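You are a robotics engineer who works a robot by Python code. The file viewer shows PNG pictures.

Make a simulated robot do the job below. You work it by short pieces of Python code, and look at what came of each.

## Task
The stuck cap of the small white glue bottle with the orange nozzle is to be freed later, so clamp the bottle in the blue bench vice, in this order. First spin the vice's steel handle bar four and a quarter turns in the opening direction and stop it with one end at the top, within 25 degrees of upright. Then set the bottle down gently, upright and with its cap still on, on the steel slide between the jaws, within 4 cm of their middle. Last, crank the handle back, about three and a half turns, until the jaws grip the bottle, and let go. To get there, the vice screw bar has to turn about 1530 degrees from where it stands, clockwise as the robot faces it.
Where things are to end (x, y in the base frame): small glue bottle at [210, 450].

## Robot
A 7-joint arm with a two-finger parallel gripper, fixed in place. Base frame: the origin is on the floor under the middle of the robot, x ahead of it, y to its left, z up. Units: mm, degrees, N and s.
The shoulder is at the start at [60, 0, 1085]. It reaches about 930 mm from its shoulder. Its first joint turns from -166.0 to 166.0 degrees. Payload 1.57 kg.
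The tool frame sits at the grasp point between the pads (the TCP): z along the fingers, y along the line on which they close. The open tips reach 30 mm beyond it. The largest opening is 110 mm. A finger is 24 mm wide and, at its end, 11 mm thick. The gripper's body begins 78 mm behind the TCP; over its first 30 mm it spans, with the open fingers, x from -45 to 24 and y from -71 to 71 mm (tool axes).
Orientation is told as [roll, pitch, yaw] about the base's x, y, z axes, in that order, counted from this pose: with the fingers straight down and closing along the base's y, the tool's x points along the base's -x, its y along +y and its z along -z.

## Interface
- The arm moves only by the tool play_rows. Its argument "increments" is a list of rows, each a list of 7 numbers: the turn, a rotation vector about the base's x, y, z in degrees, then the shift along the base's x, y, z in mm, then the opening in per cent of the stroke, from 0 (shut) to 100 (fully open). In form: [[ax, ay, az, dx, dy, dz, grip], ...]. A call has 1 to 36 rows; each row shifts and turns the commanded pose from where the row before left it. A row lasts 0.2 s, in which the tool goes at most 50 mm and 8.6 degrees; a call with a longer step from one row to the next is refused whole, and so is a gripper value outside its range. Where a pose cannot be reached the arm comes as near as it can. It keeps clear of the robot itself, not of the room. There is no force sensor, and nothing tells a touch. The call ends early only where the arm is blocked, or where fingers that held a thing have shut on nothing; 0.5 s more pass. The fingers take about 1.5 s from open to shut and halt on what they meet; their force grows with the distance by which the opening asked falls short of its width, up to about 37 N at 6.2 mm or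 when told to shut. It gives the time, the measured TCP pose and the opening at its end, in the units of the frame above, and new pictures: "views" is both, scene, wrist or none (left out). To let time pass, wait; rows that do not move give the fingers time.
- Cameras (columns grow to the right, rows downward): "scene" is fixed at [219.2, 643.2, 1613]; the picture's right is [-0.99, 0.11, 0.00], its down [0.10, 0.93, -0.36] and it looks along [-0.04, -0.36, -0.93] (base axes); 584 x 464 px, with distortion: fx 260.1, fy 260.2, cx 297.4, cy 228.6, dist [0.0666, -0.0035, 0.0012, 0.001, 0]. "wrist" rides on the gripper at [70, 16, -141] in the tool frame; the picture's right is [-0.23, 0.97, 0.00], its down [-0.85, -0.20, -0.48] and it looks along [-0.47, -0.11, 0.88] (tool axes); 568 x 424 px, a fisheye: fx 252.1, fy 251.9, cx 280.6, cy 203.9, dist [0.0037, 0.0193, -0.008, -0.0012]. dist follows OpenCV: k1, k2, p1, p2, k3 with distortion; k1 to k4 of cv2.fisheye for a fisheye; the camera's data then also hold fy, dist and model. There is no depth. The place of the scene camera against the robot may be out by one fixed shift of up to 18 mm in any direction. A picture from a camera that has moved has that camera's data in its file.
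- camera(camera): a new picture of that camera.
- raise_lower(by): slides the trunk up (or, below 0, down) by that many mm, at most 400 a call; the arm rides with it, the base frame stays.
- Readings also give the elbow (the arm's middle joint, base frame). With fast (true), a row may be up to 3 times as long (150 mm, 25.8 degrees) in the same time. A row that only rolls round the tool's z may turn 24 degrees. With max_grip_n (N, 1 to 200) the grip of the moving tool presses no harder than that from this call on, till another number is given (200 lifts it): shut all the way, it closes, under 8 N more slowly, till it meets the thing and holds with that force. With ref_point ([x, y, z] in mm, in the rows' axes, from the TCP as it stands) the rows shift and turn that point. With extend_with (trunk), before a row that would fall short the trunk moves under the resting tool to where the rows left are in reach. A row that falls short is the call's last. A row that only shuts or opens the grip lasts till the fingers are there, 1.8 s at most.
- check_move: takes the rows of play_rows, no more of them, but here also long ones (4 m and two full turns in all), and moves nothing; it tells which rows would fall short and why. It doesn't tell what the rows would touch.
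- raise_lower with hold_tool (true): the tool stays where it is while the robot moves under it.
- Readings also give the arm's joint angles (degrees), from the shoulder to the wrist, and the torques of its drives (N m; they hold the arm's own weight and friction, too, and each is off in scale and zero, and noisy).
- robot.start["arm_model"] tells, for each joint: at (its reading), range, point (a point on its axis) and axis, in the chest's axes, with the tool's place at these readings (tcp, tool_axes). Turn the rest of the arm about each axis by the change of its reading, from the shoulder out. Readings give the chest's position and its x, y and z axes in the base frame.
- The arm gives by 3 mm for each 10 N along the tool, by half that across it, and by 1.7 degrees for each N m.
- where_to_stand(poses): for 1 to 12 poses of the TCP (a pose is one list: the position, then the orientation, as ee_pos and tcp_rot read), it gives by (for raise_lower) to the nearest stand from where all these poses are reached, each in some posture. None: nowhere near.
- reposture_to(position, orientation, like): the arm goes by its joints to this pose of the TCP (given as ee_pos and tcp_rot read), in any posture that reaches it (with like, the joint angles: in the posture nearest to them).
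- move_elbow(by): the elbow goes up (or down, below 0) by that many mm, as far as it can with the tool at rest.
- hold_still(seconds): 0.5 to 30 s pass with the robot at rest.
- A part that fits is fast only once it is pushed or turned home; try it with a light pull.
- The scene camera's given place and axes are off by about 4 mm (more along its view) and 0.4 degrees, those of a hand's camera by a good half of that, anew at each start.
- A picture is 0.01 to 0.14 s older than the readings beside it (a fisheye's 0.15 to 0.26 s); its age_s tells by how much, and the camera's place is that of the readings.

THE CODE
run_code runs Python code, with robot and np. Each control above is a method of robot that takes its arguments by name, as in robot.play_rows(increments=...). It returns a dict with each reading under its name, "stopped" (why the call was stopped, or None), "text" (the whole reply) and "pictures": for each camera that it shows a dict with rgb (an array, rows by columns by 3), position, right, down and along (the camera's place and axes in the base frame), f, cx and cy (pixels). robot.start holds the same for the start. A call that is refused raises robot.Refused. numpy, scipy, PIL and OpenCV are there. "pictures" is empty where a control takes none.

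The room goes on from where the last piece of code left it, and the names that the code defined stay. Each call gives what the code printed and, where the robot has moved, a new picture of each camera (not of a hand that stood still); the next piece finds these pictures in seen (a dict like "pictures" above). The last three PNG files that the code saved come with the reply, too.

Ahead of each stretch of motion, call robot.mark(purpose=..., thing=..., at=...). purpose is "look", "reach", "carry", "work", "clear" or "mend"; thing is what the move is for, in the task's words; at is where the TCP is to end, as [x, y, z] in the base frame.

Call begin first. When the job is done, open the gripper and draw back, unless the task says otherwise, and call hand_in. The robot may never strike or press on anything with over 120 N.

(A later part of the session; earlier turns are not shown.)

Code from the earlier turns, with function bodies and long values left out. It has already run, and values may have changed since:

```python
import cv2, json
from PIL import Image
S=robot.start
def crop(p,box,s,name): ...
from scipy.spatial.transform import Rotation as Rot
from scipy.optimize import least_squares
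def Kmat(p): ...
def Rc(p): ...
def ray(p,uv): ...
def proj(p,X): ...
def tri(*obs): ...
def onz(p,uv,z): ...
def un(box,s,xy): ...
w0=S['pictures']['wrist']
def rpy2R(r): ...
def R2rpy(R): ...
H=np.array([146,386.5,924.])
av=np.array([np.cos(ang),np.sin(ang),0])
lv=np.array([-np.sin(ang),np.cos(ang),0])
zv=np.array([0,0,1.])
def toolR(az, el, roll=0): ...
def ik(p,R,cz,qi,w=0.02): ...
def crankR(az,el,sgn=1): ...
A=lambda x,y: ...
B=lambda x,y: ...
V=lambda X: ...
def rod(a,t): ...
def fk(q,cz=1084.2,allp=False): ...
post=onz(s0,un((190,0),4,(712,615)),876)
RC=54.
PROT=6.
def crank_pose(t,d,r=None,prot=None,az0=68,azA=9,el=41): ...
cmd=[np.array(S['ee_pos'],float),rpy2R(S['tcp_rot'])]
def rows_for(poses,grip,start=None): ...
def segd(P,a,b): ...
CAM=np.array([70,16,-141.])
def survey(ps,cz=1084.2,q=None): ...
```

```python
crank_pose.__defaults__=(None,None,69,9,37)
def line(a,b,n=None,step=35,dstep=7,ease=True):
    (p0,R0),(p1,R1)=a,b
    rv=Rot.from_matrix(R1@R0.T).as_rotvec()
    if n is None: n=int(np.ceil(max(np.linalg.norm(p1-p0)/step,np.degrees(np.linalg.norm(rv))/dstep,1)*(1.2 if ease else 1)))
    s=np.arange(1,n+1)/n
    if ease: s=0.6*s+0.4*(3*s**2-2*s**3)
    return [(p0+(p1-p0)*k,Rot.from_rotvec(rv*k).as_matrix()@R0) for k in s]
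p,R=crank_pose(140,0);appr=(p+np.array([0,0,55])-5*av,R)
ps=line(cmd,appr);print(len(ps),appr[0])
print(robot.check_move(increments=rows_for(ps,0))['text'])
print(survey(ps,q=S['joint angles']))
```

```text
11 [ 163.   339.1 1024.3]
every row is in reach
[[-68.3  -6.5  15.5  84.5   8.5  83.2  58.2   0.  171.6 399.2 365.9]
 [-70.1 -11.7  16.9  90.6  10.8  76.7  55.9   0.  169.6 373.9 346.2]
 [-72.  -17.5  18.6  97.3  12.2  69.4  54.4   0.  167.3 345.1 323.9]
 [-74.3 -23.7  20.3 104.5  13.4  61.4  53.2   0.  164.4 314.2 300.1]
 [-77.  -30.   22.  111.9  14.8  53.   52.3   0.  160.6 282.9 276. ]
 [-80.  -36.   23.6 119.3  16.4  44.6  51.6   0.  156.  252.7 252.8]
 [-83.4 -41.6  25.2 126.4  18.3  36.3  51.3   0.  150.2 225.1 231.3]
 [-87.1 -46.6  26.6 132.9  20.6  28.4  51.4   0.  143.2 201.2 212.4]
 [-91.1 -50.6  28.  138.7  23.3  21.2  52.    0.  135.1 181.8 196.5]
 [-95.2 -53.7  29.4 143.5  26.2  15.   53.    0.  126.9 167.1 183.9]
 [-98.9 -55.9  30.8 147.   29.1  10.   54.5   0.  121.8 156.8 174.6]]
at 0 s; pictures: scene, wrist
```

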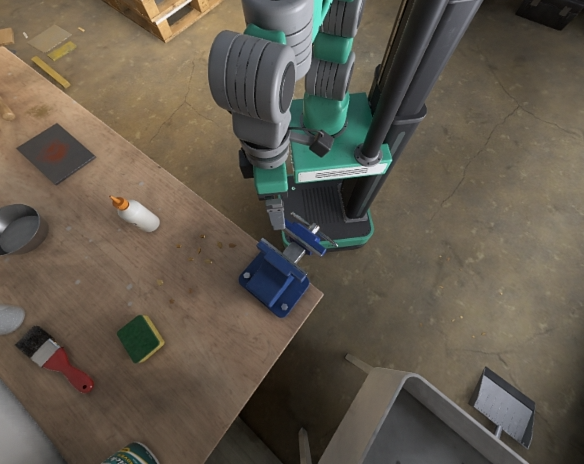

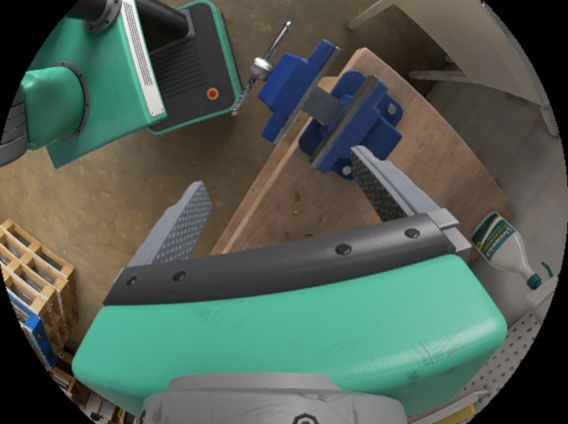

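```python
LOG=[]
def play(poses,grip,views='both',**kw):
    global cmd
    r=robot.play_rows(increments=rows_for(poses,grip),views=views,**kw)
    cmd=[poses[-1][0].copy(),poses[-1][1].copy()];LOG.append(r)
    print(r['text']);print('stopped',r['stopped'],'err',np.array(r['ee_pos'])-cmd[0],np.degrees(Rot.from_matrix(rpy2R(r['tcp_rot'])@cmd[1].T).as_rotvec()))
    return r
p,R=crank_pose(140,0);appr=(p+np.array([0,0,95])-5*av,R)
robot.mark(purpose='reach',thing="vice's steel handle bar",at=[float(x) for x in p])
ps=line(cmd,appr)
r1=play(ps,0)
r=robot.raise_lower(by=-220,hold_tool=True);print(r['text'])
```

```text
clock: 2.8
ee_pos: [164.7, 341.2, 1065.8]
tcp_rot: [37.7, -40.6, 12.0]
width: 0.1
joint angles: [-98.8, -57.6, 26.9, 144.4, 30.0, 17.1, 50.2]
joint torques: [-0.18, 1.53, -6.12, -8.85, 0.5, -0.71, 0.33]
elbow: [88.9, -180.6, 1319.8]
joints allow a turn about the tool's z of: [120.0, -220.0]
trunk travel left (down, up): [-492.0, 98.0]
chest position: [0.4, 0.4, 1084.2]
chest axes: [[1.0, 0.0, 0.0001], [0.0, 1.0, -0.0002], [-0.0001, 0.0002, 1.0]]
stopped None err [1.7 2.1 1.5] [-0.  -0.2 -0.1]
clock: 8.3
ee_pos: [164.6, 341.0, 1066.1]
tcp_rot: [37.8, -40.4, 11.9]
width: 0.1
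joint angles: [-106.0, -51.7, 19.8, 112.7, 49.6, 43.4, 26.8]
joint torques: [-0.57, 1.76, -5.77, -8.09, -0.27, -0.84, 0.28]
elbow: [110.7, -167.4, 1123.3]
trunk travel left (down, up): [-272.0, 318.0]
chest position: [-0.7, 0.3, 871.6]
chest axes: [[1.0, 0.0, 0.0], [0.0, 1.0, -0.0001], [0.0, 0.0001, 1.0]]
at 8 s; pictures: scene, wrist
```

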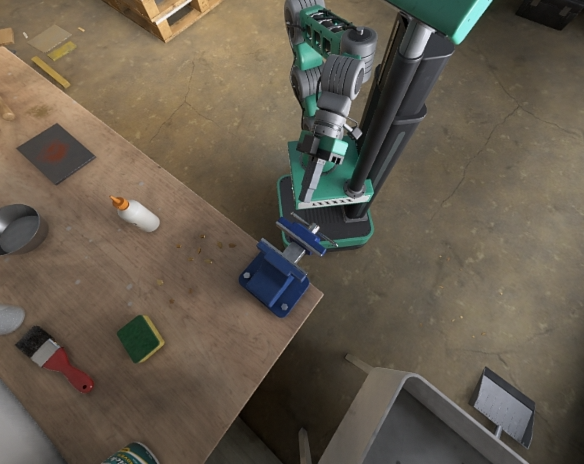

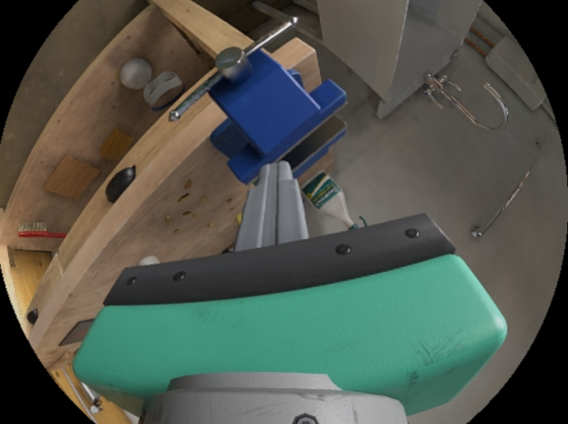

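```python
s1=seen['scene'];w1=seen['wrist']
def avg(cam,n=6):
    ps=[robot.camera(camera=cam)['pictures'][cam] for i in range(n)]
    p=dict(ps[-1]);p['rgb']=np.mean([q['rgb'] for q in ps],0).round().astype(np.uint8);return p
w1=avg('wrist');s1=avg('scene')
print(w1['position'],r1['pictures']['wrist']['position'])
crop(w1,(160,0,360,200),5,'a.png')
crop(s1,(230,170,360,325),7,'b.png')
```

```text
[  49.7  241.4 1112.5] [  50.4  241.4 1112.7]
at 8 s; pictures: a.png, b.png
```

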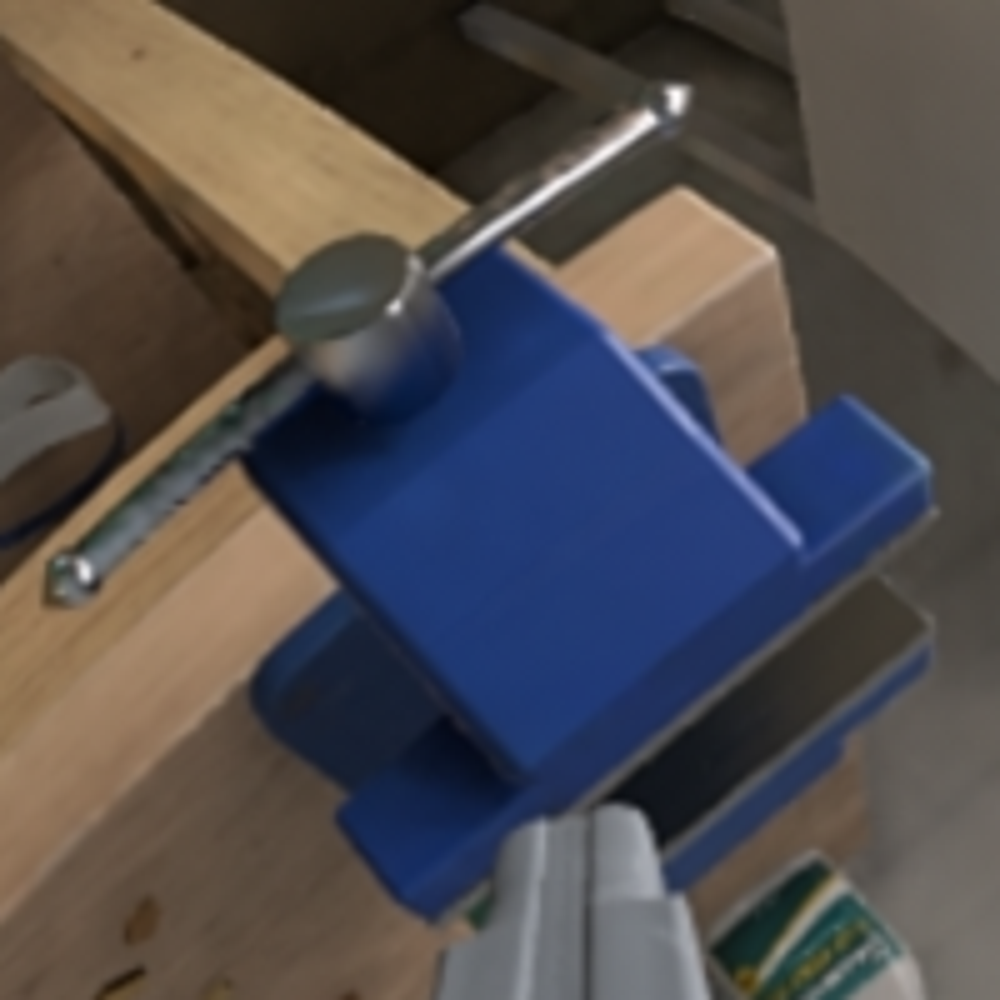

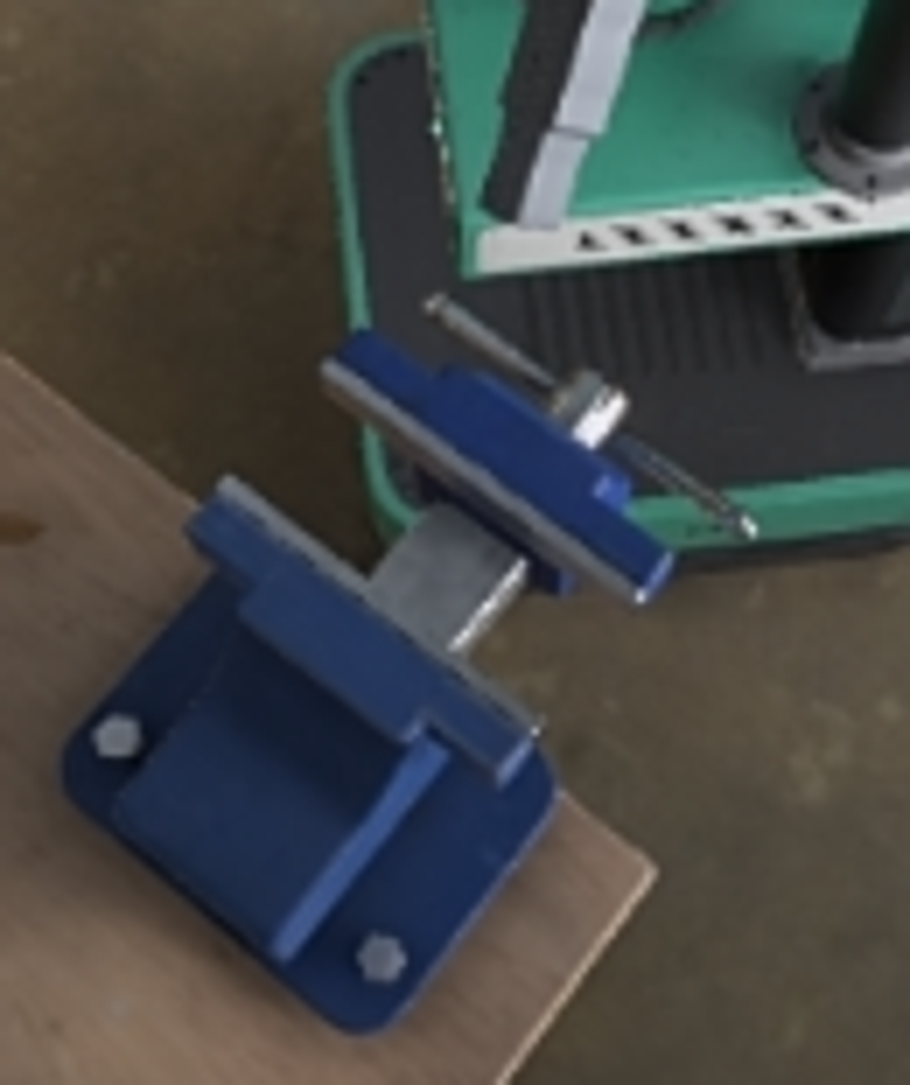

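```python
W1=lambda x,y:un((160,0),5,(x,y)); S1=lambda x,y:un((230,170),7,(x,y)); W0=lambda x,y:un((210,0),5,(x,y)); W0b=lambda x,y:un((225,10),8,(x,y))
feat={'barL':(W0b(502,122),W1(666,103),S1(741,524)),'barR':(W0b(80,815),W1(73,578),S1(438,308)),
'corner':(W0(776,238),W1(777,250),S1(657,868)),
'movLo':(W0b(793,230),W1(930,468),S1(675,555)),'movRo':(W0b(285,1000),W1(397,895),S1(365,328)),
'movLi':(W0b(928,315),W1(938,513),S1(642,603)),
'fixLi':(W0(826,376),W1(933,622),S1(541,730)),
'frontL':(W0b(482,343),W1(603,325),S1(628,478)),'frontR':(W0b(265,690),W1(335,572),None),
'topL':(W0b(615,385),W1(803,545),S1(610,478)),'topR':(W0b(362,778),W1(522,782),None)}
for k,(a,b,c) in feat.items():
    X,e=tri((w0,a),(w1,b));print(k,X,V(X),e, None if c is None else proj(s1,X)[0]-c)
def overlay(p,box,s,name,pts=(),lines=()):
    im=Image.fromarray(p['rgb']).crop(box);im=np.array(im.resize((im.width*s,im.height*s),Image.BICUBIC))
    f=lambda X:((proj(p,X)-np.array(box[:2])+.5)*s-.5).round().astype(np.int32)
    for X in pts: cv2.circle(im,tuple(int(v) for v in f(X)[0]),4,(255,0,0),1,cv2.LINE_AA)
    for L in lines:
        L=np.array(L);LL=np.concatenate([np.linspace(L[i],L[i+1],6) for i in range(len(L)-1)])
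        cv2.polylines(im,[f(LL)],False,(255,255,0),1,cv2.LINE_AA)
    Image.fromarray(im).save(name)
def tipbox(p,R,w=0):
    return [[p+R@np.array([x,y,z]) for x,y in ((12,11+w/2),(12,-11-w/2),(-12,-11-w/2),(-12,11+w/2),(12,11+w/2))] for z in (30,0)]
pc=np.array(r['ee_pos']);Rn=rpy2R(r['tcp_rot'])
overlay(w1,(230,130,330,230),9,'a.png',lines=tipbox(pc,Rn))
overlay(s1,(280,160,340,220),14,'b.png',lines=tipbox(pc,Rn))
```

```text
barL [ 92.3 439.2 925.8] [  0.1  75.2 925.8] [0.4, 0.4] [-0.4 -0.2]
barR [201.1 333.1 925.2] [  0.4 -76.8 925.2] [0.6, 0.6] [-0.3 -0.2]
corner [140.7 562.3 876.7] [121.9 126.8 876.7] [0.5, 0.5] [-0.9  0.5]
movLo [ 132.2  470.9 1003.2] [  50.6   68.9 1003.2] [0.9, 0.9] [-0.8 -0.1]
movRo [ 230.9  371.9 1001.6] [  49.   -70.9 1001.6] [0.6, 0.6] [-0.5 -0.4]
movLi [ 146.8  488.9 1001.6] [  73.7   71.  1001.6] [0.2, 0.2] [-1.1  1. ]
fixLi [ 184.4  525.8 1001. ] [ 126.4   70.  1001. ] [0.5, 0.5] [-0.3 -0.2]
frontL [135.1 425.3 947.9] [ 20.1  35.  947.9] [0.5, 0.5] [0.3 0.6]
frontR [186.4 375.1 953.8] [ 20.1 -36.9 953.8] [0.7, 0.7] None
topL [ 150.6  440.4 1003.6] [  41.7   34.5 1003.6] [0.7, 0.7] [-0.7 -0.2]
topR [ 200.7  390.8 1004.5] [  41.3  -36.1 1004.5] [1.0, 1.0] None
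at 8 s; pictures: a.png, b.png
```

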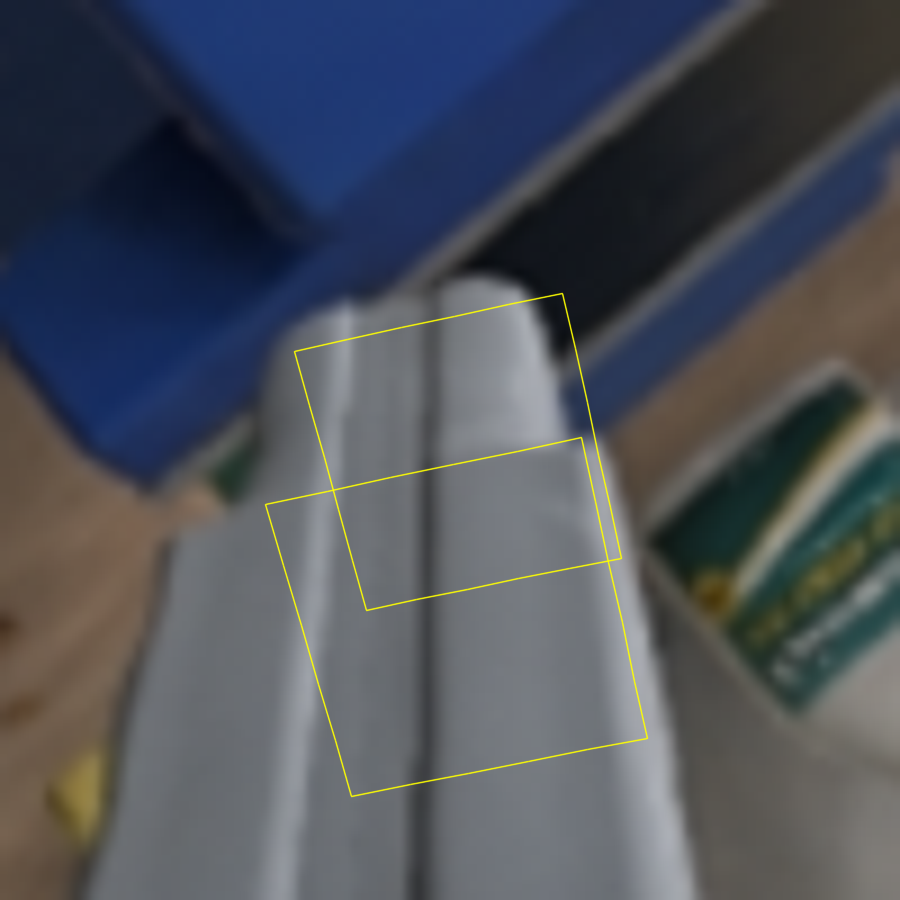

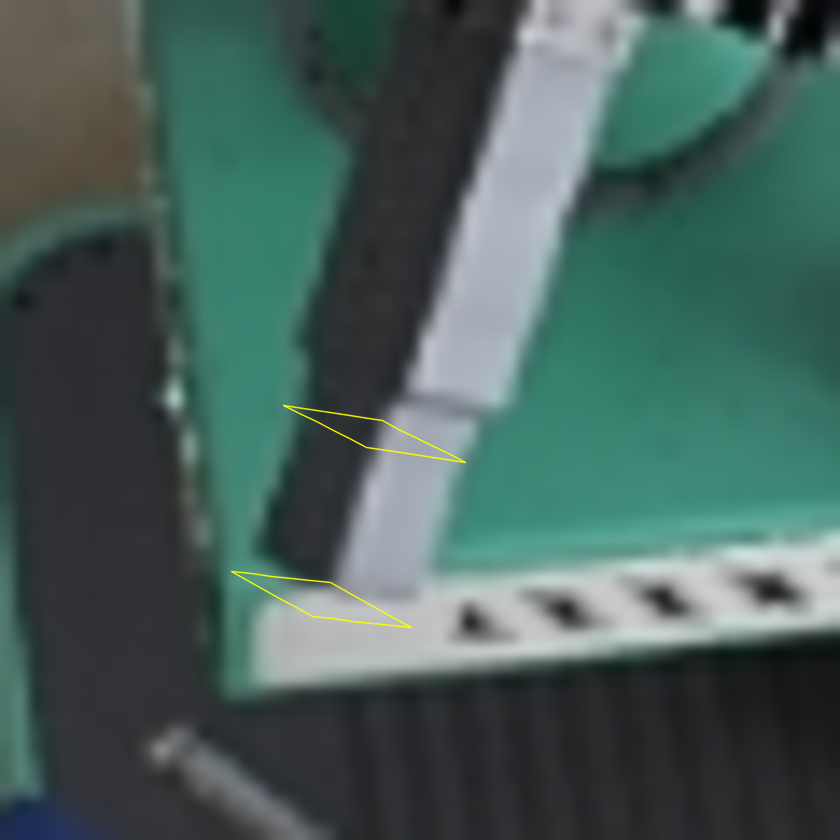

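```python
H=np.array([146.7,386.1,925.5]);ang=np.radians(45.3)
av=np.array([np.cos(ang),np.sin(ang),0]);lv=np.array([-np.sin(ang),np.cos(ang),0])
def ona(p,uv,a):
    o,d=ray(p,uv);return o+d*(a-(o-H)@av)/(d@av)
print(V(ona(w1,W1(503,243),20)),V(ona(w1,W1(243,455),20)))
PROT=7.;PITCH=4.
cmd=[np.array(r['ee_pos']),cmd[1]]
LEAD=21
dd=lambda t:max(0,(t+LEAD-180)/360*PITCH)
ps=line(cmd,crank_pose(142,0),n=4,ease=False)
ts=[152,161,172,186]+list(np.linspace(204,504,16))+[519]
ps+=[crank_pose(t,dd(t)) for t in ts]
c=robot.check_move(increments=rows_for(ps,0))['text'];print(c)
if c.startswith('every'):
    robot.mark(purpose='work',thing="vice's steel handle bar",at=[float(x) for x in ps[-1][0]])
    r2=play(ps,0)
    w2=avg('wrist');s2=avg('scene')
    crop(w2,(190,30,440,280),4,'a.png');crop(s2,(230,170,360,325),7,'b.png')
```

```text
[ 20.   36.4 911. ] [ 20.  -35.2 912. ]
every row is in reach
clock: 13.7
ee_pos: [170.6, 333.8, 955.9]
tcp_rot: [38.3, -40.1, 10.2]
width: 0.1
joint angles: [-101.6, -61.6, 26.3, 129.0, 38.9, 34.0, 39.3]
joint torques: [0.32, 2.82, -5.49, -8.05, 1.07, -0.66, 0.2]
elbow: [101.8, -196.7, 1088.6]
joints allow a turn about the tool's z of: [140.0, -210.0]
trunk travel left (down, up): [-272.0, 318.0]
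chest position: [0.7, -0.1, 864.1]
chest axes: [[1.0, -0.0005, 0.0003], [0.0005, 1.0, -0.0001], [-0.0003, 0.0001, 1.0]]
stopped None err [-0.4  0.   0.5] [0.2 0.1 0.3]
at 14 s; pictures: scene, wrist, a.png, b.png
```

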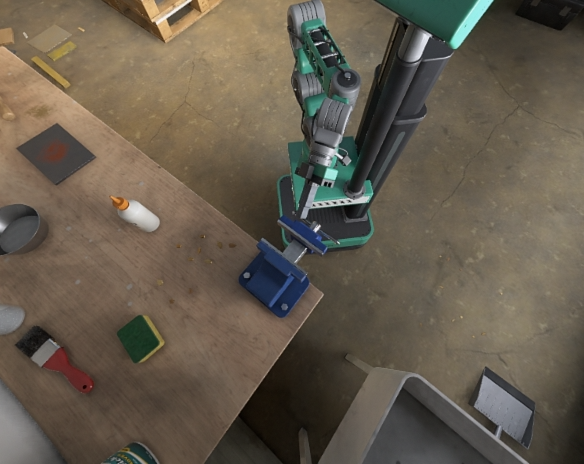

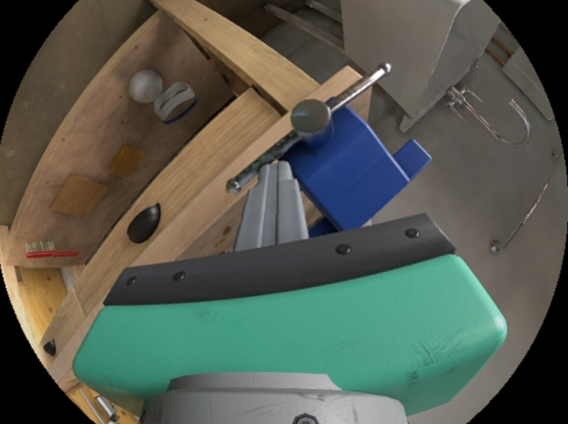

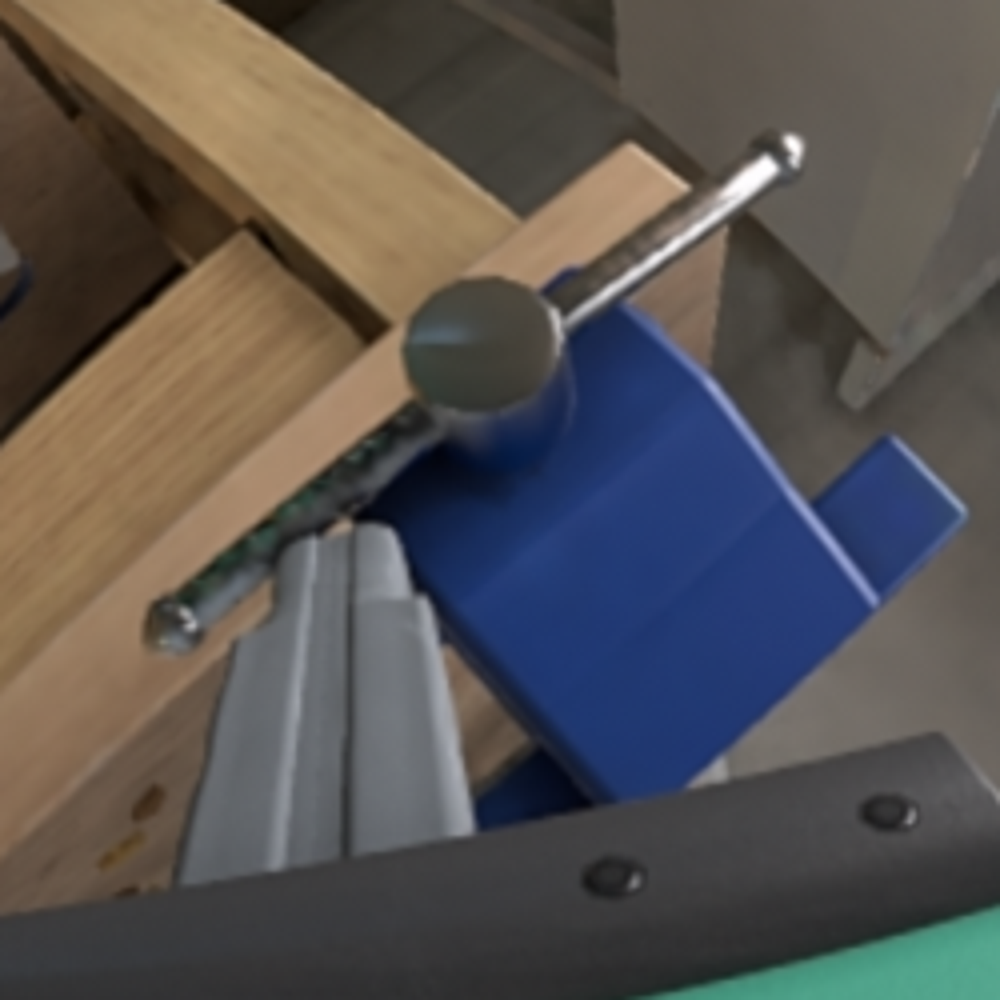

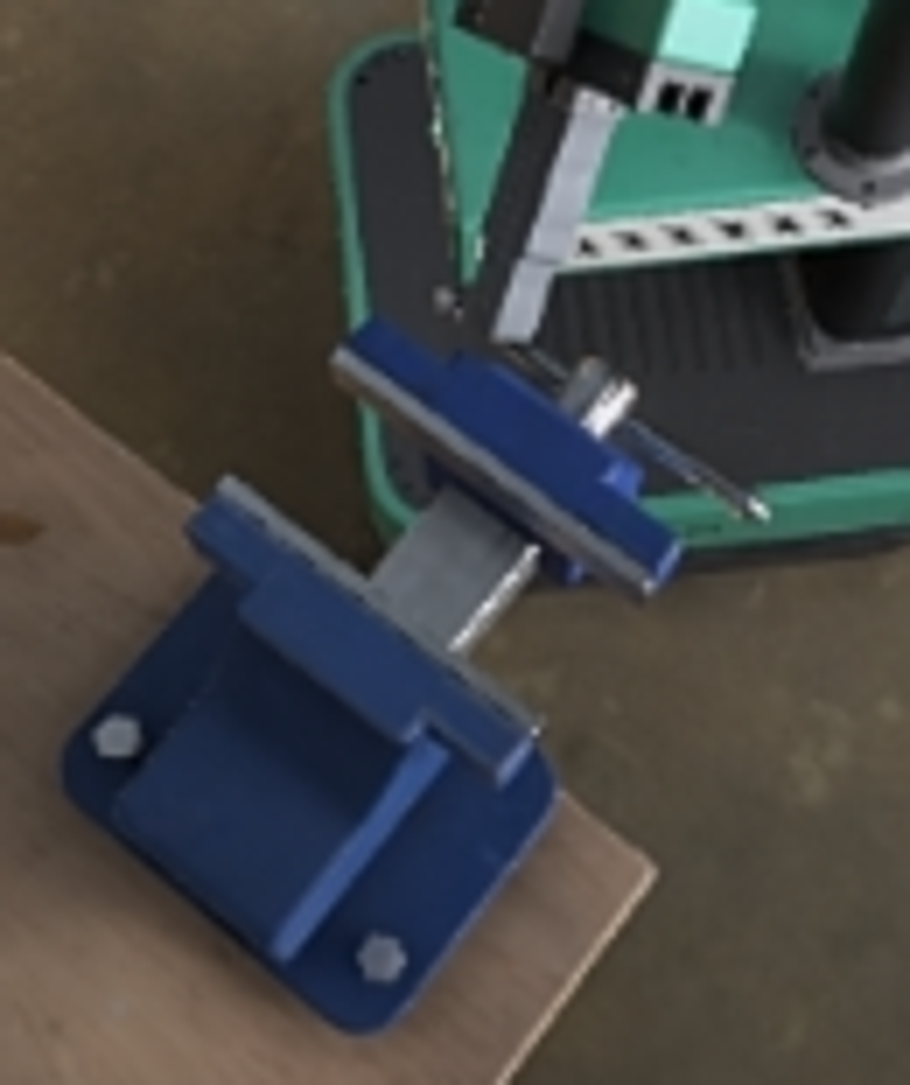

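```python
from scipy.ndimage import map_coordinates
P=lambda a,l,z:np.array([H[0],H[1],0])+a*av+l*lv+z*zv
def samp(p,X):
    uv=proj(p,X);return np.stack([map_coordinates(p['rgb'][...,c].astype(float),[uv[:,1],uv[:,0]],order=3) for c in range(3)],1)
def jawshift(sa,sb,da=0,ds=np.arange(-2,30,.2),ls=np.arange(-68,69,3.)):
    G=np.array([P(a-da,l,1002) for a in np.arange(49,75,1.5) for l in ls]);ref=samp(sa,G);ref=(ref-ref.mean(0))/ref.std()
    cs=[]
    for d in ds:
        v=samp(sb,G-(d-da)*av);v=(v-v.mean(0))/v.std();cs.append(((v-ref)**2).mean())
    return ds[int(np.argmin(cs))],min(cs)
print(jawshift(s1,s2,ds=np.arange(0,10,.1)))
def barpts(th,d,L=76): 
    u=np.cos(np.radians(th))*lv+np.sin(np.radians(th))*zv;return np.array([H-d*av+L*u,H-d*av-L*u])
def fitbar(p,uvs,th0,d0):
    f=lambda x:(proj(p,barpts(*x))-np.array(uvs)).ravel();r=least_squares(f,[th0,d0]);return r.x,r.fun
W2=lambda x,y:un((190,30),4,(x,y))
print(fitbar(w2,[W2(174,627),W2(778,156)],180,5))
print(V(onz(w2,W2(968,514),1002.5)))
```

```text
(np.float64(6.2), np.float64(0.03131107803003942))
(array([182.2,   9.1]), array([ 1.8,  2.4,  5.1, -1.3]))
[-221.4  -62.4 1002.5]
at 14 s; pictures: none, as the robot has not moved
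```

```python
def adj(p,x):
    q=dict(p);R=Rc(p);q['position']=np.array(p['position'])+R@x[:3];R=R@Rot.from_rotvec(np.radians(x[3:6])).as_matrix()
    q['right'],q['down'],q['along']=R.T;return q
S0=lambda x,y:un((220,180),7,(x,y))
# observations: (picture, turns, feature, pixel)
OBS=[]
for k,(a,b,c) in feat.items():
    if k.startswith('front'): continue
    OBS+=[('w0',k,a),('w1',k,b)]+([('s1',k,c)] if c else [])
OBS+=[('w0','boltL',W0(908,545)),('s1','boltL',S1(381,958)),('w0','boltR',W0(685,852)),('s1','boltR',S1(117,735)),
('w1','cornerB',W1(682,186)),('w2','cornerB',W2(630,142)),('w1','jawLB',W1(845,395)),('w2','jawLB',W2(890,435)),
('w1','hubF',W1(346,288)),('w2','hubF',W2(483,345)),('w2','barR',W2(174,627)),('w2','barL',W2(778,156)),('w2','movLo',W2(968,514)),('w2','topL',W2(878,603))]
PICS={'w0':(w0,0),'w1':(w1,0),'s1':(s1,0),'w2':(w2,1)}
free=['corner','boltL','boltR','cornerB','fixLi','movLo','movRo','movLi','topL','topR','jawLB'];static=free[:5]
X0=[tri(*[(PICS[p][0],uv) for p,k,uv in OBS if k==f])[0] for f in free]
tipuv=un((230,130),9,(432,288))
def res(x):
    xw,xs,Hc,an,L,hf,pit,th0,th1=x[:6],x[6:12],x[12:15],x[15],x[16],x[17],x[18],x[19],x[20]
    Xs=dict(zip(free,x[21:21+3*len(free)].reshape(-1,3)));nz=x[21+3*len(free):].reshape(3,6)
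    a=np.array([np.cos(np.radians(an)),np.sin(np.radians(an)),0]);l=np.cross(zv,a)
    C={k:adj(p,xs if k[0]=='s' else xw+nz[int(k[1])]) for k,(p,n) in PICS.items()};out=[]
    for p,k,uv in OBS:
        n=PICS[p][1];th=np.radians(th1 if n else th0);u=np.cos(th)*l+np.sin(th)*zv
        X=Xs[k] if k in Xs else {'barL':Hc+L*u,'barR':Hc-L*u,'hubF':Hc-hf*a}[k]
        if k not in static: X=X-n*pit*a
        out+=list((proj(C[p],X)[0]-uv)/.5)
    out+=list((proj(adj(w1,xw),pc+Rn@[12,0,30])[0]-tipuv)/1.5)
    out+=[(Xs['movLo']-Xs['movRo'])@a,(Xs['movLo']-Xs['movRo'])[2],(Xs['topL']-Xs['topR'])@a,((Xs['movLo']+Xs['movRo'])/2-Hc)@l,*(Xs['corner']-Xs['cornerB'])[:2],(Xs['fixLi']-Xs['movLo'])@l]
    return np.r_[out,xw[:3]/2,xw[3:]/.25,xs[:3]/8,xs[3:]/.4,nz[:,:3].ravel()/.5,nz[:,3:].ravel()/.12]
x0=np.r_[np.zeros(12),H,45.3,76,12,6,0,2,np.ravel(X0),np.zeros(18)]
ba=least_squares(res,x0);x=ba.x
with np.printoptions(precision=2): print(x[:6],x[6:12],x[12:21],ba.cost)
for k,X in zip(free,x[21:21+33].reshape(-1,3)): print(k,V(X))
for (p,k,uv),e in zip(OBS,ba.fun[:2*len(OBS)].reshape(-1,2)):
    if np.abs(e).max()>1.6: print(p,k,e/2)
```

```text
[ 0.21  2.47 -1.75 -0.08  0.17 -0.07] [-2.8   0.51 -7.63 -0.05 -0.08  0.17] [148.86 386.99 923.82  45.55  77.08  10.03   5.33  -0.12   2.56] 18.57849393509523
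corner [124.  128.5 875.2]
boltL [218.   66.4 900.1]
boltR [217.7 -68.7 903.3]
cornerB [124.2 128.3 828.4]
fixLi [ 129.    71.2 1001.1]
movLo [  52.3   70.1 1002.7]
movRo [  52.   -71.5 1001.9]
movLi [  75.    72.  1002.2]
topL [  43.7   35.1 1003.1]
topR [  43.8  -36.7 1004.7]
jawLB [ 52.   69.6 976.9]
w0 topR [-0.4  0.9]
at 14 s; pictures: none, as the robot has not moved
```

```python
XW=x[:6].copy();XS=x[6:12].copy()
H=np.array([148.6,386.9,924.0]);ang=np.radians(45.5)
av=np.array([np.cos(ang),np.sin(ang),0]);lv=np.array([-np.sin(ang),np.cos(ang),0]);PITCH=6.
def boxd(c,lo,hi): return np.linalg.norm(np.maximum(0,np.maximum(np.array(lo)-c,c-np.array(hi))),axis=1)
def lead(t,d,sg=1,pose=None):
    p,R=crank_pose(t,d) if pose is None else pose
    for L in np.arange(60,-10,-.5):
        th=np.radians(t+sg*L);s=np.r_[np.arange(15,78.),77];rad=np.r_[np.full(len(s)-1,4.8),6.5]
        c=(H-d*av+np.outer(s,np.cos(th)*lv+np.sin(th)*zv)-p)@R
        g=np.minimum(boxd(c,[-12,-11,-3],[12,11,30]),boxd(c,[-13,-16,-78],[13,16,-3]))-rad
        if g.min()<0: return L,s[g.argmin()],c[g.argmin()]
print(lead(159,6,pose=cmd))
for t in range(0,360,30): print(t,lead(t,6),lead(t,6,-1))
ts=np.r_[531,np.linspace(549,1225,34),1239]
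ps=[crank_pose(t,dd(t)) for t in ts]
c=robot.check_move(increments=rows_for(ps,0))['text'];print(c)
if c.startswith('every'):
    robot.mark(purpose='work',thing="vice's steel handle bar",at=[float(x) for x in ps[-1][0]])
    r3=play(ps,0)
    w3=avg('wrist');s3=avg('scene');print(jawshift(s1,s3))
    overlay(adj(w3,XW),(190,30,440,280),4,'a.png',pts=barpts(182,18));crop(s3,(230,170,360,325),7,'b.png')
```

```text
(np.float64(25.0), np.float64(51.0), array([ 13.5, -12.2,  34. ]))
0 (np.float64(33.0), np.float64(31.0), array([-17.6, -16.6,  -2.8])) (np.float64(25.5), np.float64(55.0), array([ 14.1, -14.9,  31.8]))
30 (np.float64(36.0), np.float64(46.0), array([-17. , -17.6,  -1.3])) (np.float64(26.5), np.float64(45.0), array([ 14.9, -13. ,  33.2]))
60 (np.float64(26.0), np.float64(59.0), array([-15.1, -14.6,   3.5])) (np.float64(24.0), np.float64(58.0), array([13.3, 11.6, 34.5]))
90 (np.float64(19.0), np.float64(65.0), array([-13.2, -15.2,   8.2])) (np.float64(27.0), np.float64(47.0), array([14.1, 13.2, 33.5]))
120 (np.float64(23.5), np.float64(39.0), array([ 12.1, -14.7,  32.5])) (np.float64(22.5), np.float64(38.0), array([13.1, 15.3, 30.7]))
150 (np.float64(27.0), np.float64(49.0), array([ 13.2, -13. ,  33.7])) (np.float64(20.0), np.float64(64.0), array([-13.5,  15.5,   7.5]))
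180 (np.float64(24.0), np.float64(59.0), array([ 13.9, -10.8,  34. ])) (np.float64(24.5), np.float64(55.0), array([-14.7,  14.5,   6.6]))
210 (np.float64(27.5), np.float64(47.0), array([15.8, 13.2, 31.8])) (np.float64(26.0), np.float64(45.0), array([-16.3,  13.1,   5.5]))
240 (np.float64(25.0), np.float64(57.0), array([13.7, 14.9, 31.2])) (np.float64(23.0), np.float64(58.0), array([-16.8, -11.3,   7.3]))
270 (np.float64(19.0), np.float64(65.0), array([11. , 15.2, 30.7])) (np.float64(27.0), np.float64(47.0), array([-16.2, -13.2,   5.3]))
300 (np.float64(23.5), np.float64(39.0), array([-14.7,  14.8,   6.8])) (np.float64(23.5), np.float64(36.0), array([-14.4, -15.1,   4.2]))
330 (np.float64(27.5), np.float64(48.0), array([-16.2,  12.6,   4.9])) (np.float64(20.0), np.float64(64.0), array([ 12.5, -15.3,  30.3]))
every row is in reach
clock: 21.3
ee_pos: [161.0, 321.6, 955.2]
tcp_rot: [38.2, -40.2, 10.0]
width: 0.1
joint angles: [-109.7, -62.2, 24.6, 130.3, 47.6, 35.1, 38.7]
joint torques: [0.02, 2.97, -4.57, -8.01, 0.66, -0.5, 0.27]
elbow: [132.3, -190.2, 1082.1]
joints allow a turn about the tool's z of: [140.0, -210.0]
trunk travel left (down, up): [-272.0, 318.0]
chest position: [-0.5, 0.5, 861.3]
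chest axes: [[1.0, -0.0005, 0.0002], [0.0005, 1.0, 0.0], [-0.0002, 0.0, 1.0]]
stopped None err [-2.2 -3.1  1.4] [ 0.2  0.2 -0.2]
(np.float64(18.199999999999996), np.float64(0.02924607495938098))
at 21 s; pictures: scene, wrist, a.png, b.png
```

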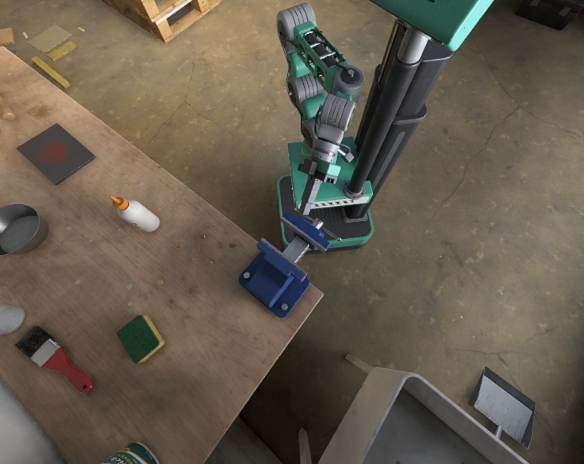

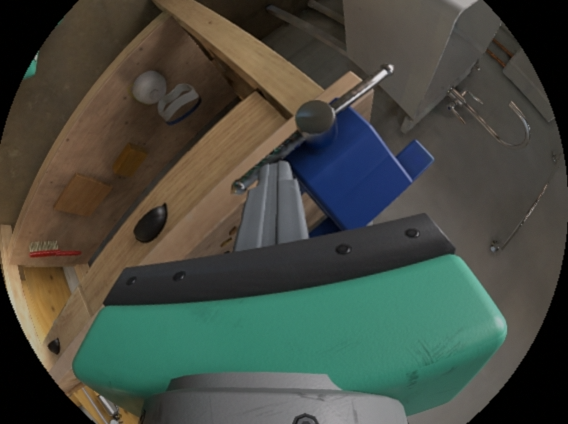

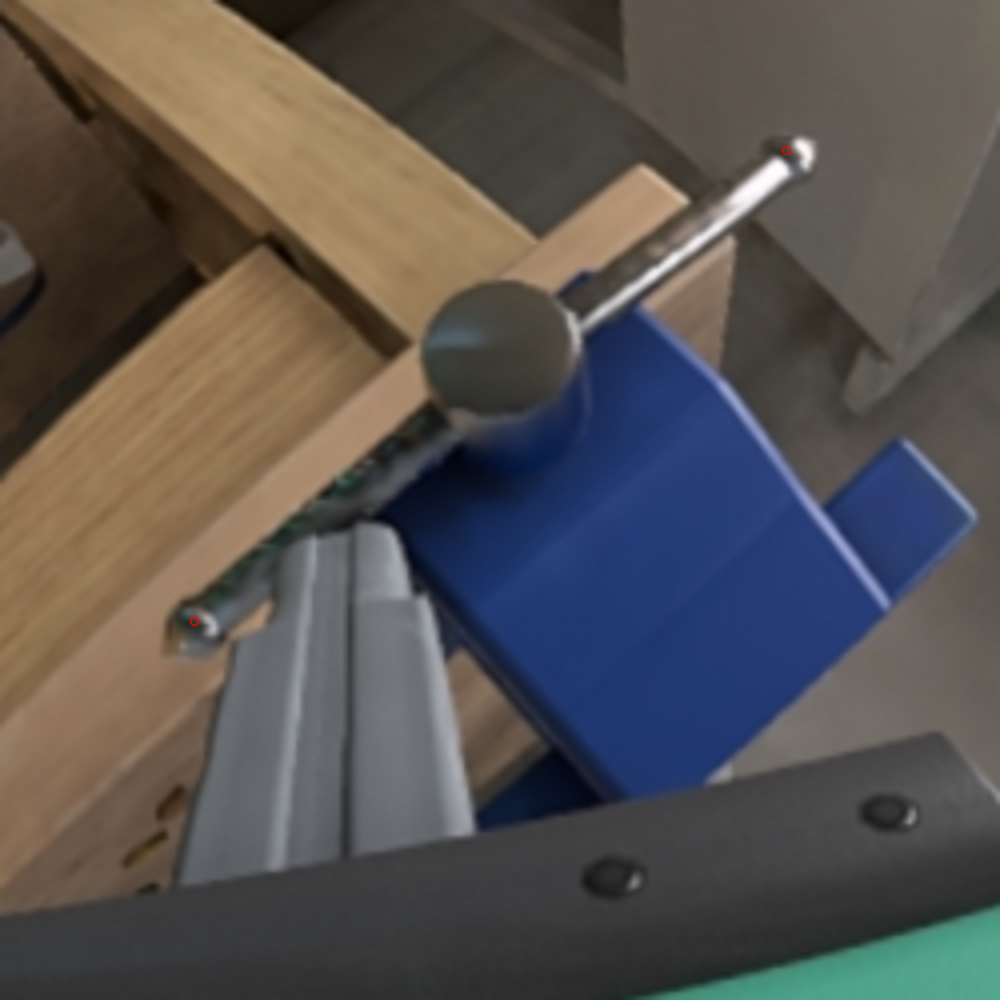

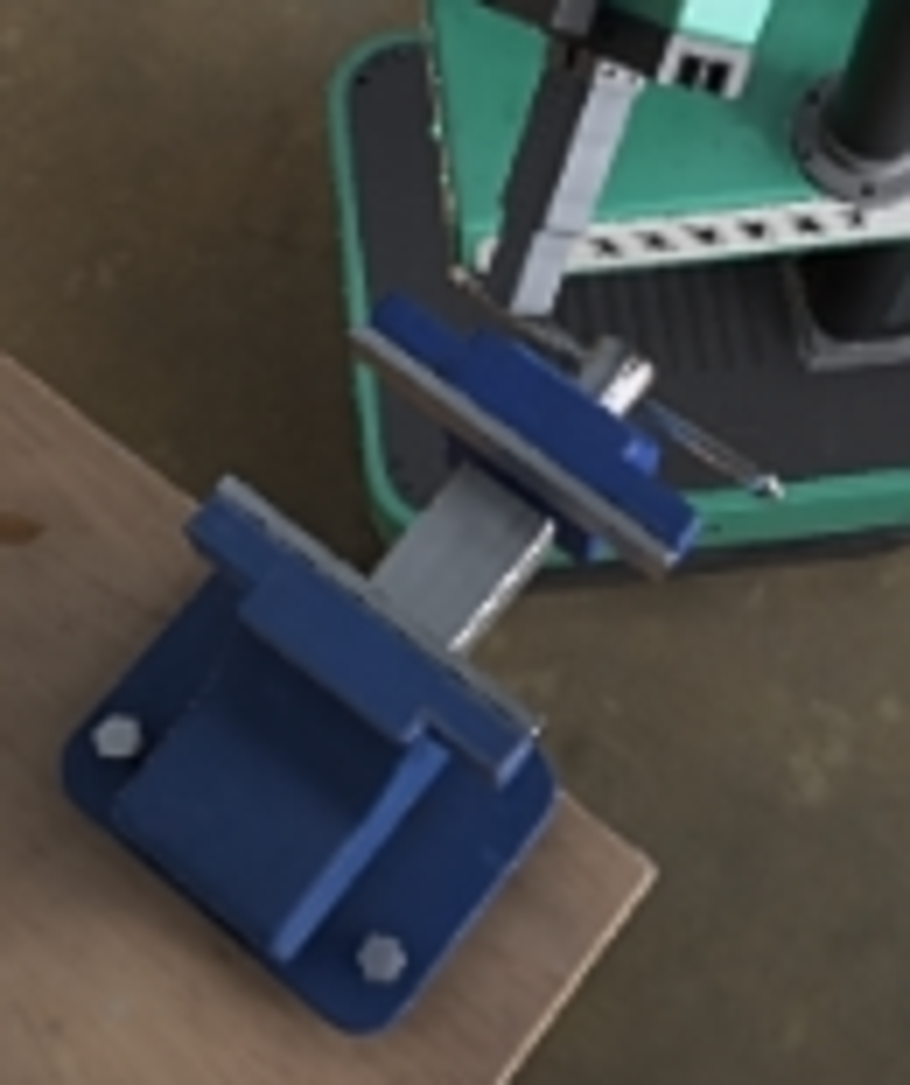

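```python
PROT=8.5
ts=np.r_[1251,np.linspace(1269,1660,20),1675,1684,1689]
ps=[crank_pose(t,dd(t)) for t in ts]
c=robot.check_move(increments=rows_for(ps,0))['text'];print(c)
if c.startswith('every'):
    robot.mark(purpose='work',thing="vice's steel handle bar",at=[float(x) for x in ps[-1][0]])
    r4=play(ps,0)
    w4=avg('wrist');s4=avg('scene');print(jawshift(s1,s4))
    overlay(adj(w4,XW),(190,30,490,330),3,'a.png',pts=barpts(270,25.5));overlay(adj(s4,XS),(230,170,360,325),7,'b.png',pts=barpts(270,25.5))
    crop(s4,(100,185,170,245),14,'c.png')
```

```text
every row is in reach
clock: 26.7
ee_pos: [137.4, 340.0, 882.3]
tcp_rot: [37.8, -40.6, 15.6]
width: 0.1
joint angles: [-107.6, -65.7, 32.5, 136.8, 36.8, 26.2, 45.7]
joint torques: [0.3, 1.82, -6.24, -8.4, 0.29, -0.84, 0.22]
elbow: [121.2, -188.9, 1078.3]
joints allow a turn about the tool's z of: [130.0, -220.0]
trunk travel left (down, up): [-272.0, 318.0]
chest position: [-0.6, 0.4, 861.3]
chest axes: [[1.0, 0.0002, 0.0002], [-0.0002, 1.0, 0.0001], [-0.0002, -0.0001, 1.0]]
stopped None err [-0.9 -1.7 -2.1] [ 0.  -0.3 -0. ]
(np.float64(25.599999999999994), np.float64(0.04675742175154093))
at 27 s; pictures: scene, wrist, a.png, b.png, c.png
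```

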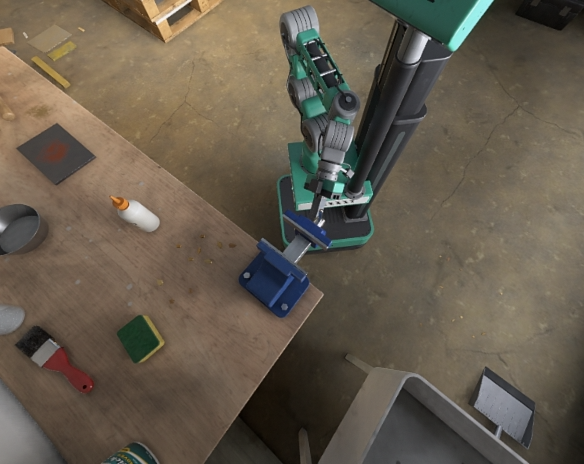

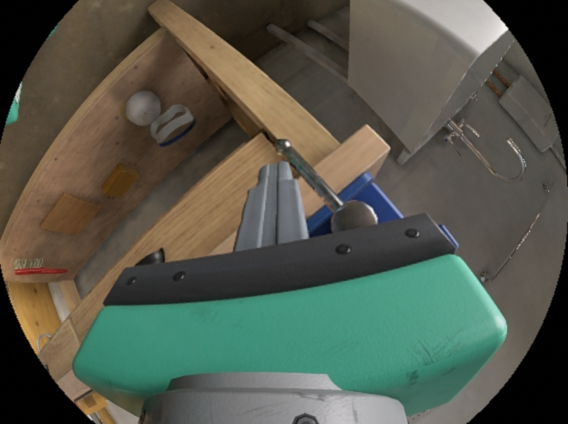

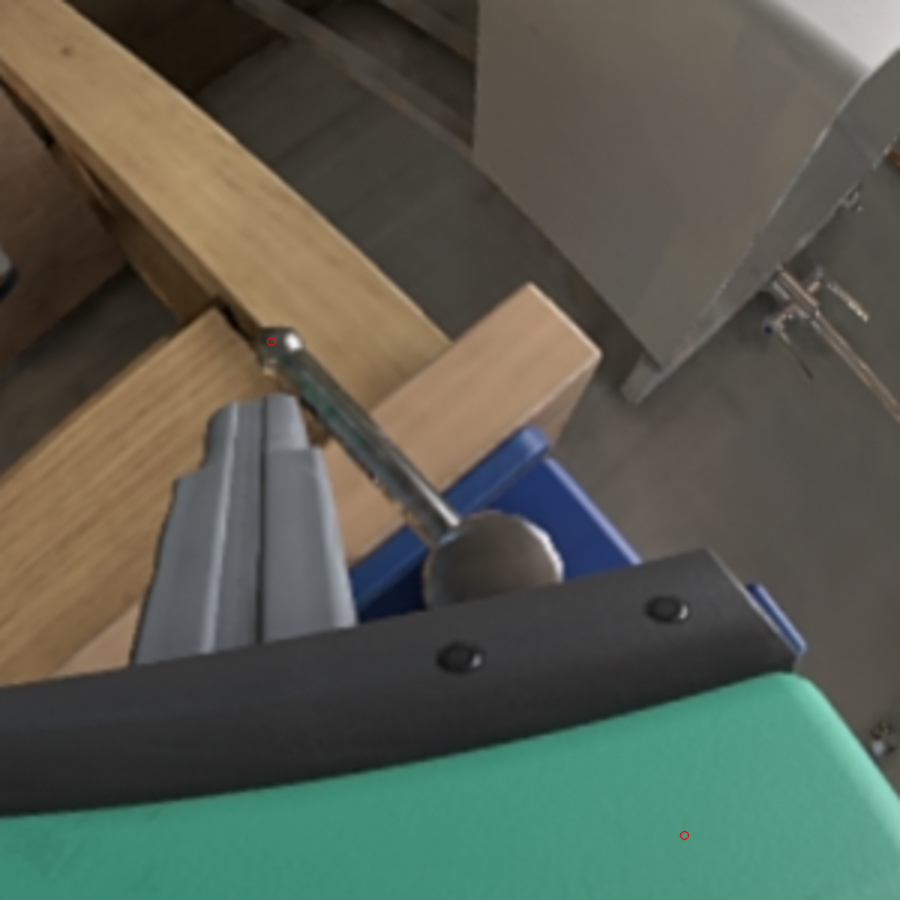

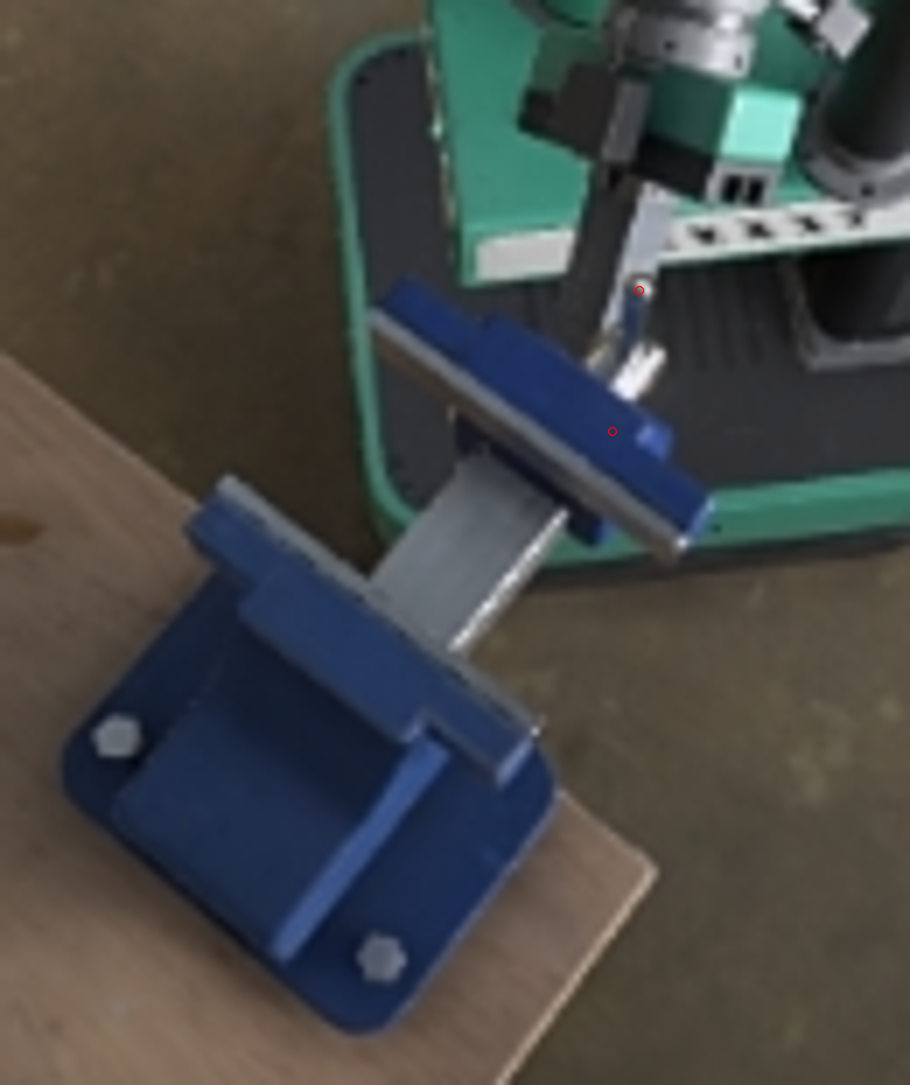

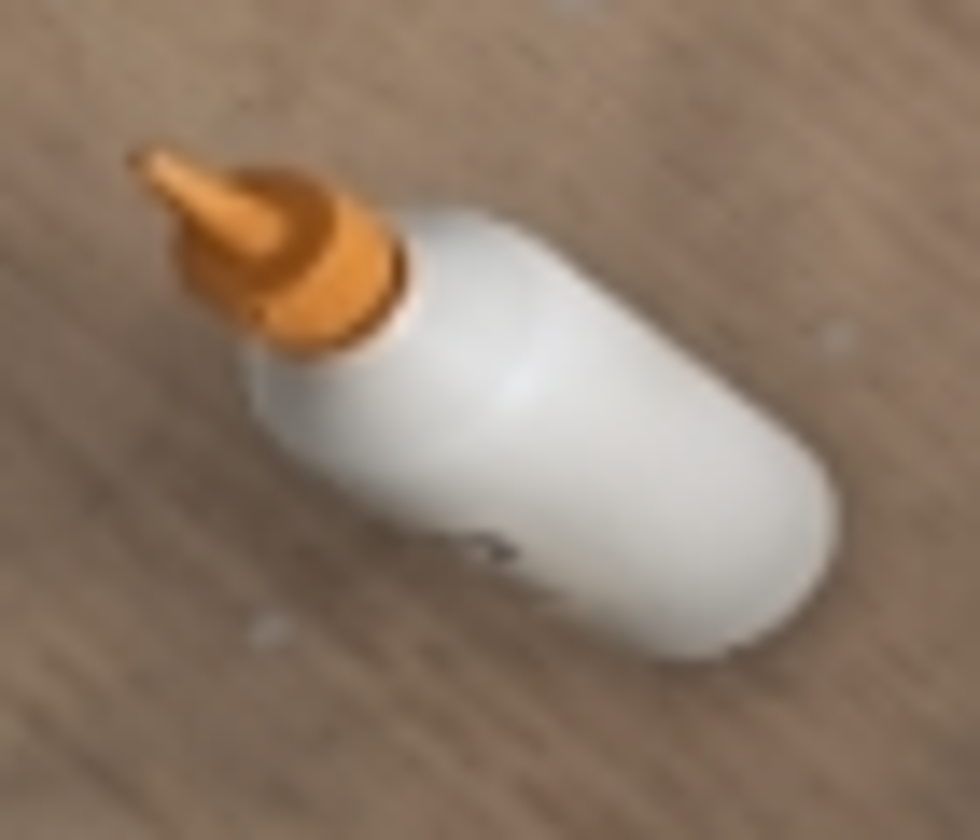

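```python
sa=adj(s4,XS);C=lambda x,y:un((100,185),14,(x,y));ZT=876.
b=onz(sa,C(700,528),ZT);print(b)
def height(p,uv,xy):
    o,d=ray(p,uv);t=(np.array(xy)-o[:2])@d[:2]/(d[:2]@d[:2]);return o+t*d
for n,xy in dict(tip=(143,158),captop=(255,240),capbot=(325,282),sh=(395,340)).items(): print(n,height(sa,C(*xy),b[:2]))
def circ(c,r,z,n=24): return [np.array([c[0]+r*np.cos(t),c[1]+r*np.sin(t),z]) for t in np.linspace(0,2*np.pi,n+1)]
prof=[(0,28.5),(115,28.5),(142,15),(162,15),(193,3)]
overlay(sa,(100,185,170,245),14,'a.png',lines=[circ(b,r,ZT+h) for h,r in prof])
# slide edges: each picture gives a plane through the edge; the edge runs along av
def edge_lz(obs):
    A=[];B=[]
    for p,uv in obs:
        o,d=ray(p,uv);o=V(o);dl,dz=d@lv,d[2];n=np.array([dz,-dl]);n/=np.linalg.norm(n);A.append(n);B.append(n@o[1:])
    return np.array(A),np.array(B)
wa=adj(w0,XW)
for z in (935,945,955,965):
    print(z,[V(onz(wa,W0b(*uv),z))[1].round(1) for uv in ((790,640),(660,830))],[V(onz(sa,S1(*uv),z))[1].round(1) for uv in ((510,575),(420,517))])
overlay(sa,(270,215,330,275),16,'b.png',lines=[[P(48,22,950),P(127,22,950),P(127,-22,950),P(48,-22,950),P(48,22,950)],[P(47.5,70,1002),P(47.5,-70,1002)],[P(127,70,1002),P(127,-70,1002)]])
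overlay(wa,(280,60,380,150),10,'c.png',lines=[[P(73,22,950),P(127,22,950),P(127,-22,950),P(73,-22,950),P(73,22,950)],[P(73,70,1002),P(73,-70,1002)],[P(127,70,1002),P(127,-70,1002),P(127,-70,977),P(127,70,977)]])
```

```text
[636.3 292.3 876. ]
tip [ 637.7  294.  1047.7]
captop [ 638.2  294.5 1018. ]
capbot [637.7 293.9 999.7]
sh [638.6 295.  977.4]
935 [np.float64(21.3), np.float64(-22.2)] [np.float64(18.9), np.float64(-23.4)]
945 [np.float64(20.8), np.float64(-21.5)] [np.float64(20.5), np.float64(-21.2)]
955 [np.float64(20.3), np.float64(-20.9)] [np.float64(22.2), np.float64(-19.0)]
965 [np.float64(19.8), np.float64(-20.3)] [np.float64(23.8), np.float64(-16.7)]
at 27 s; pictures: a.png, b.png, c.png
```

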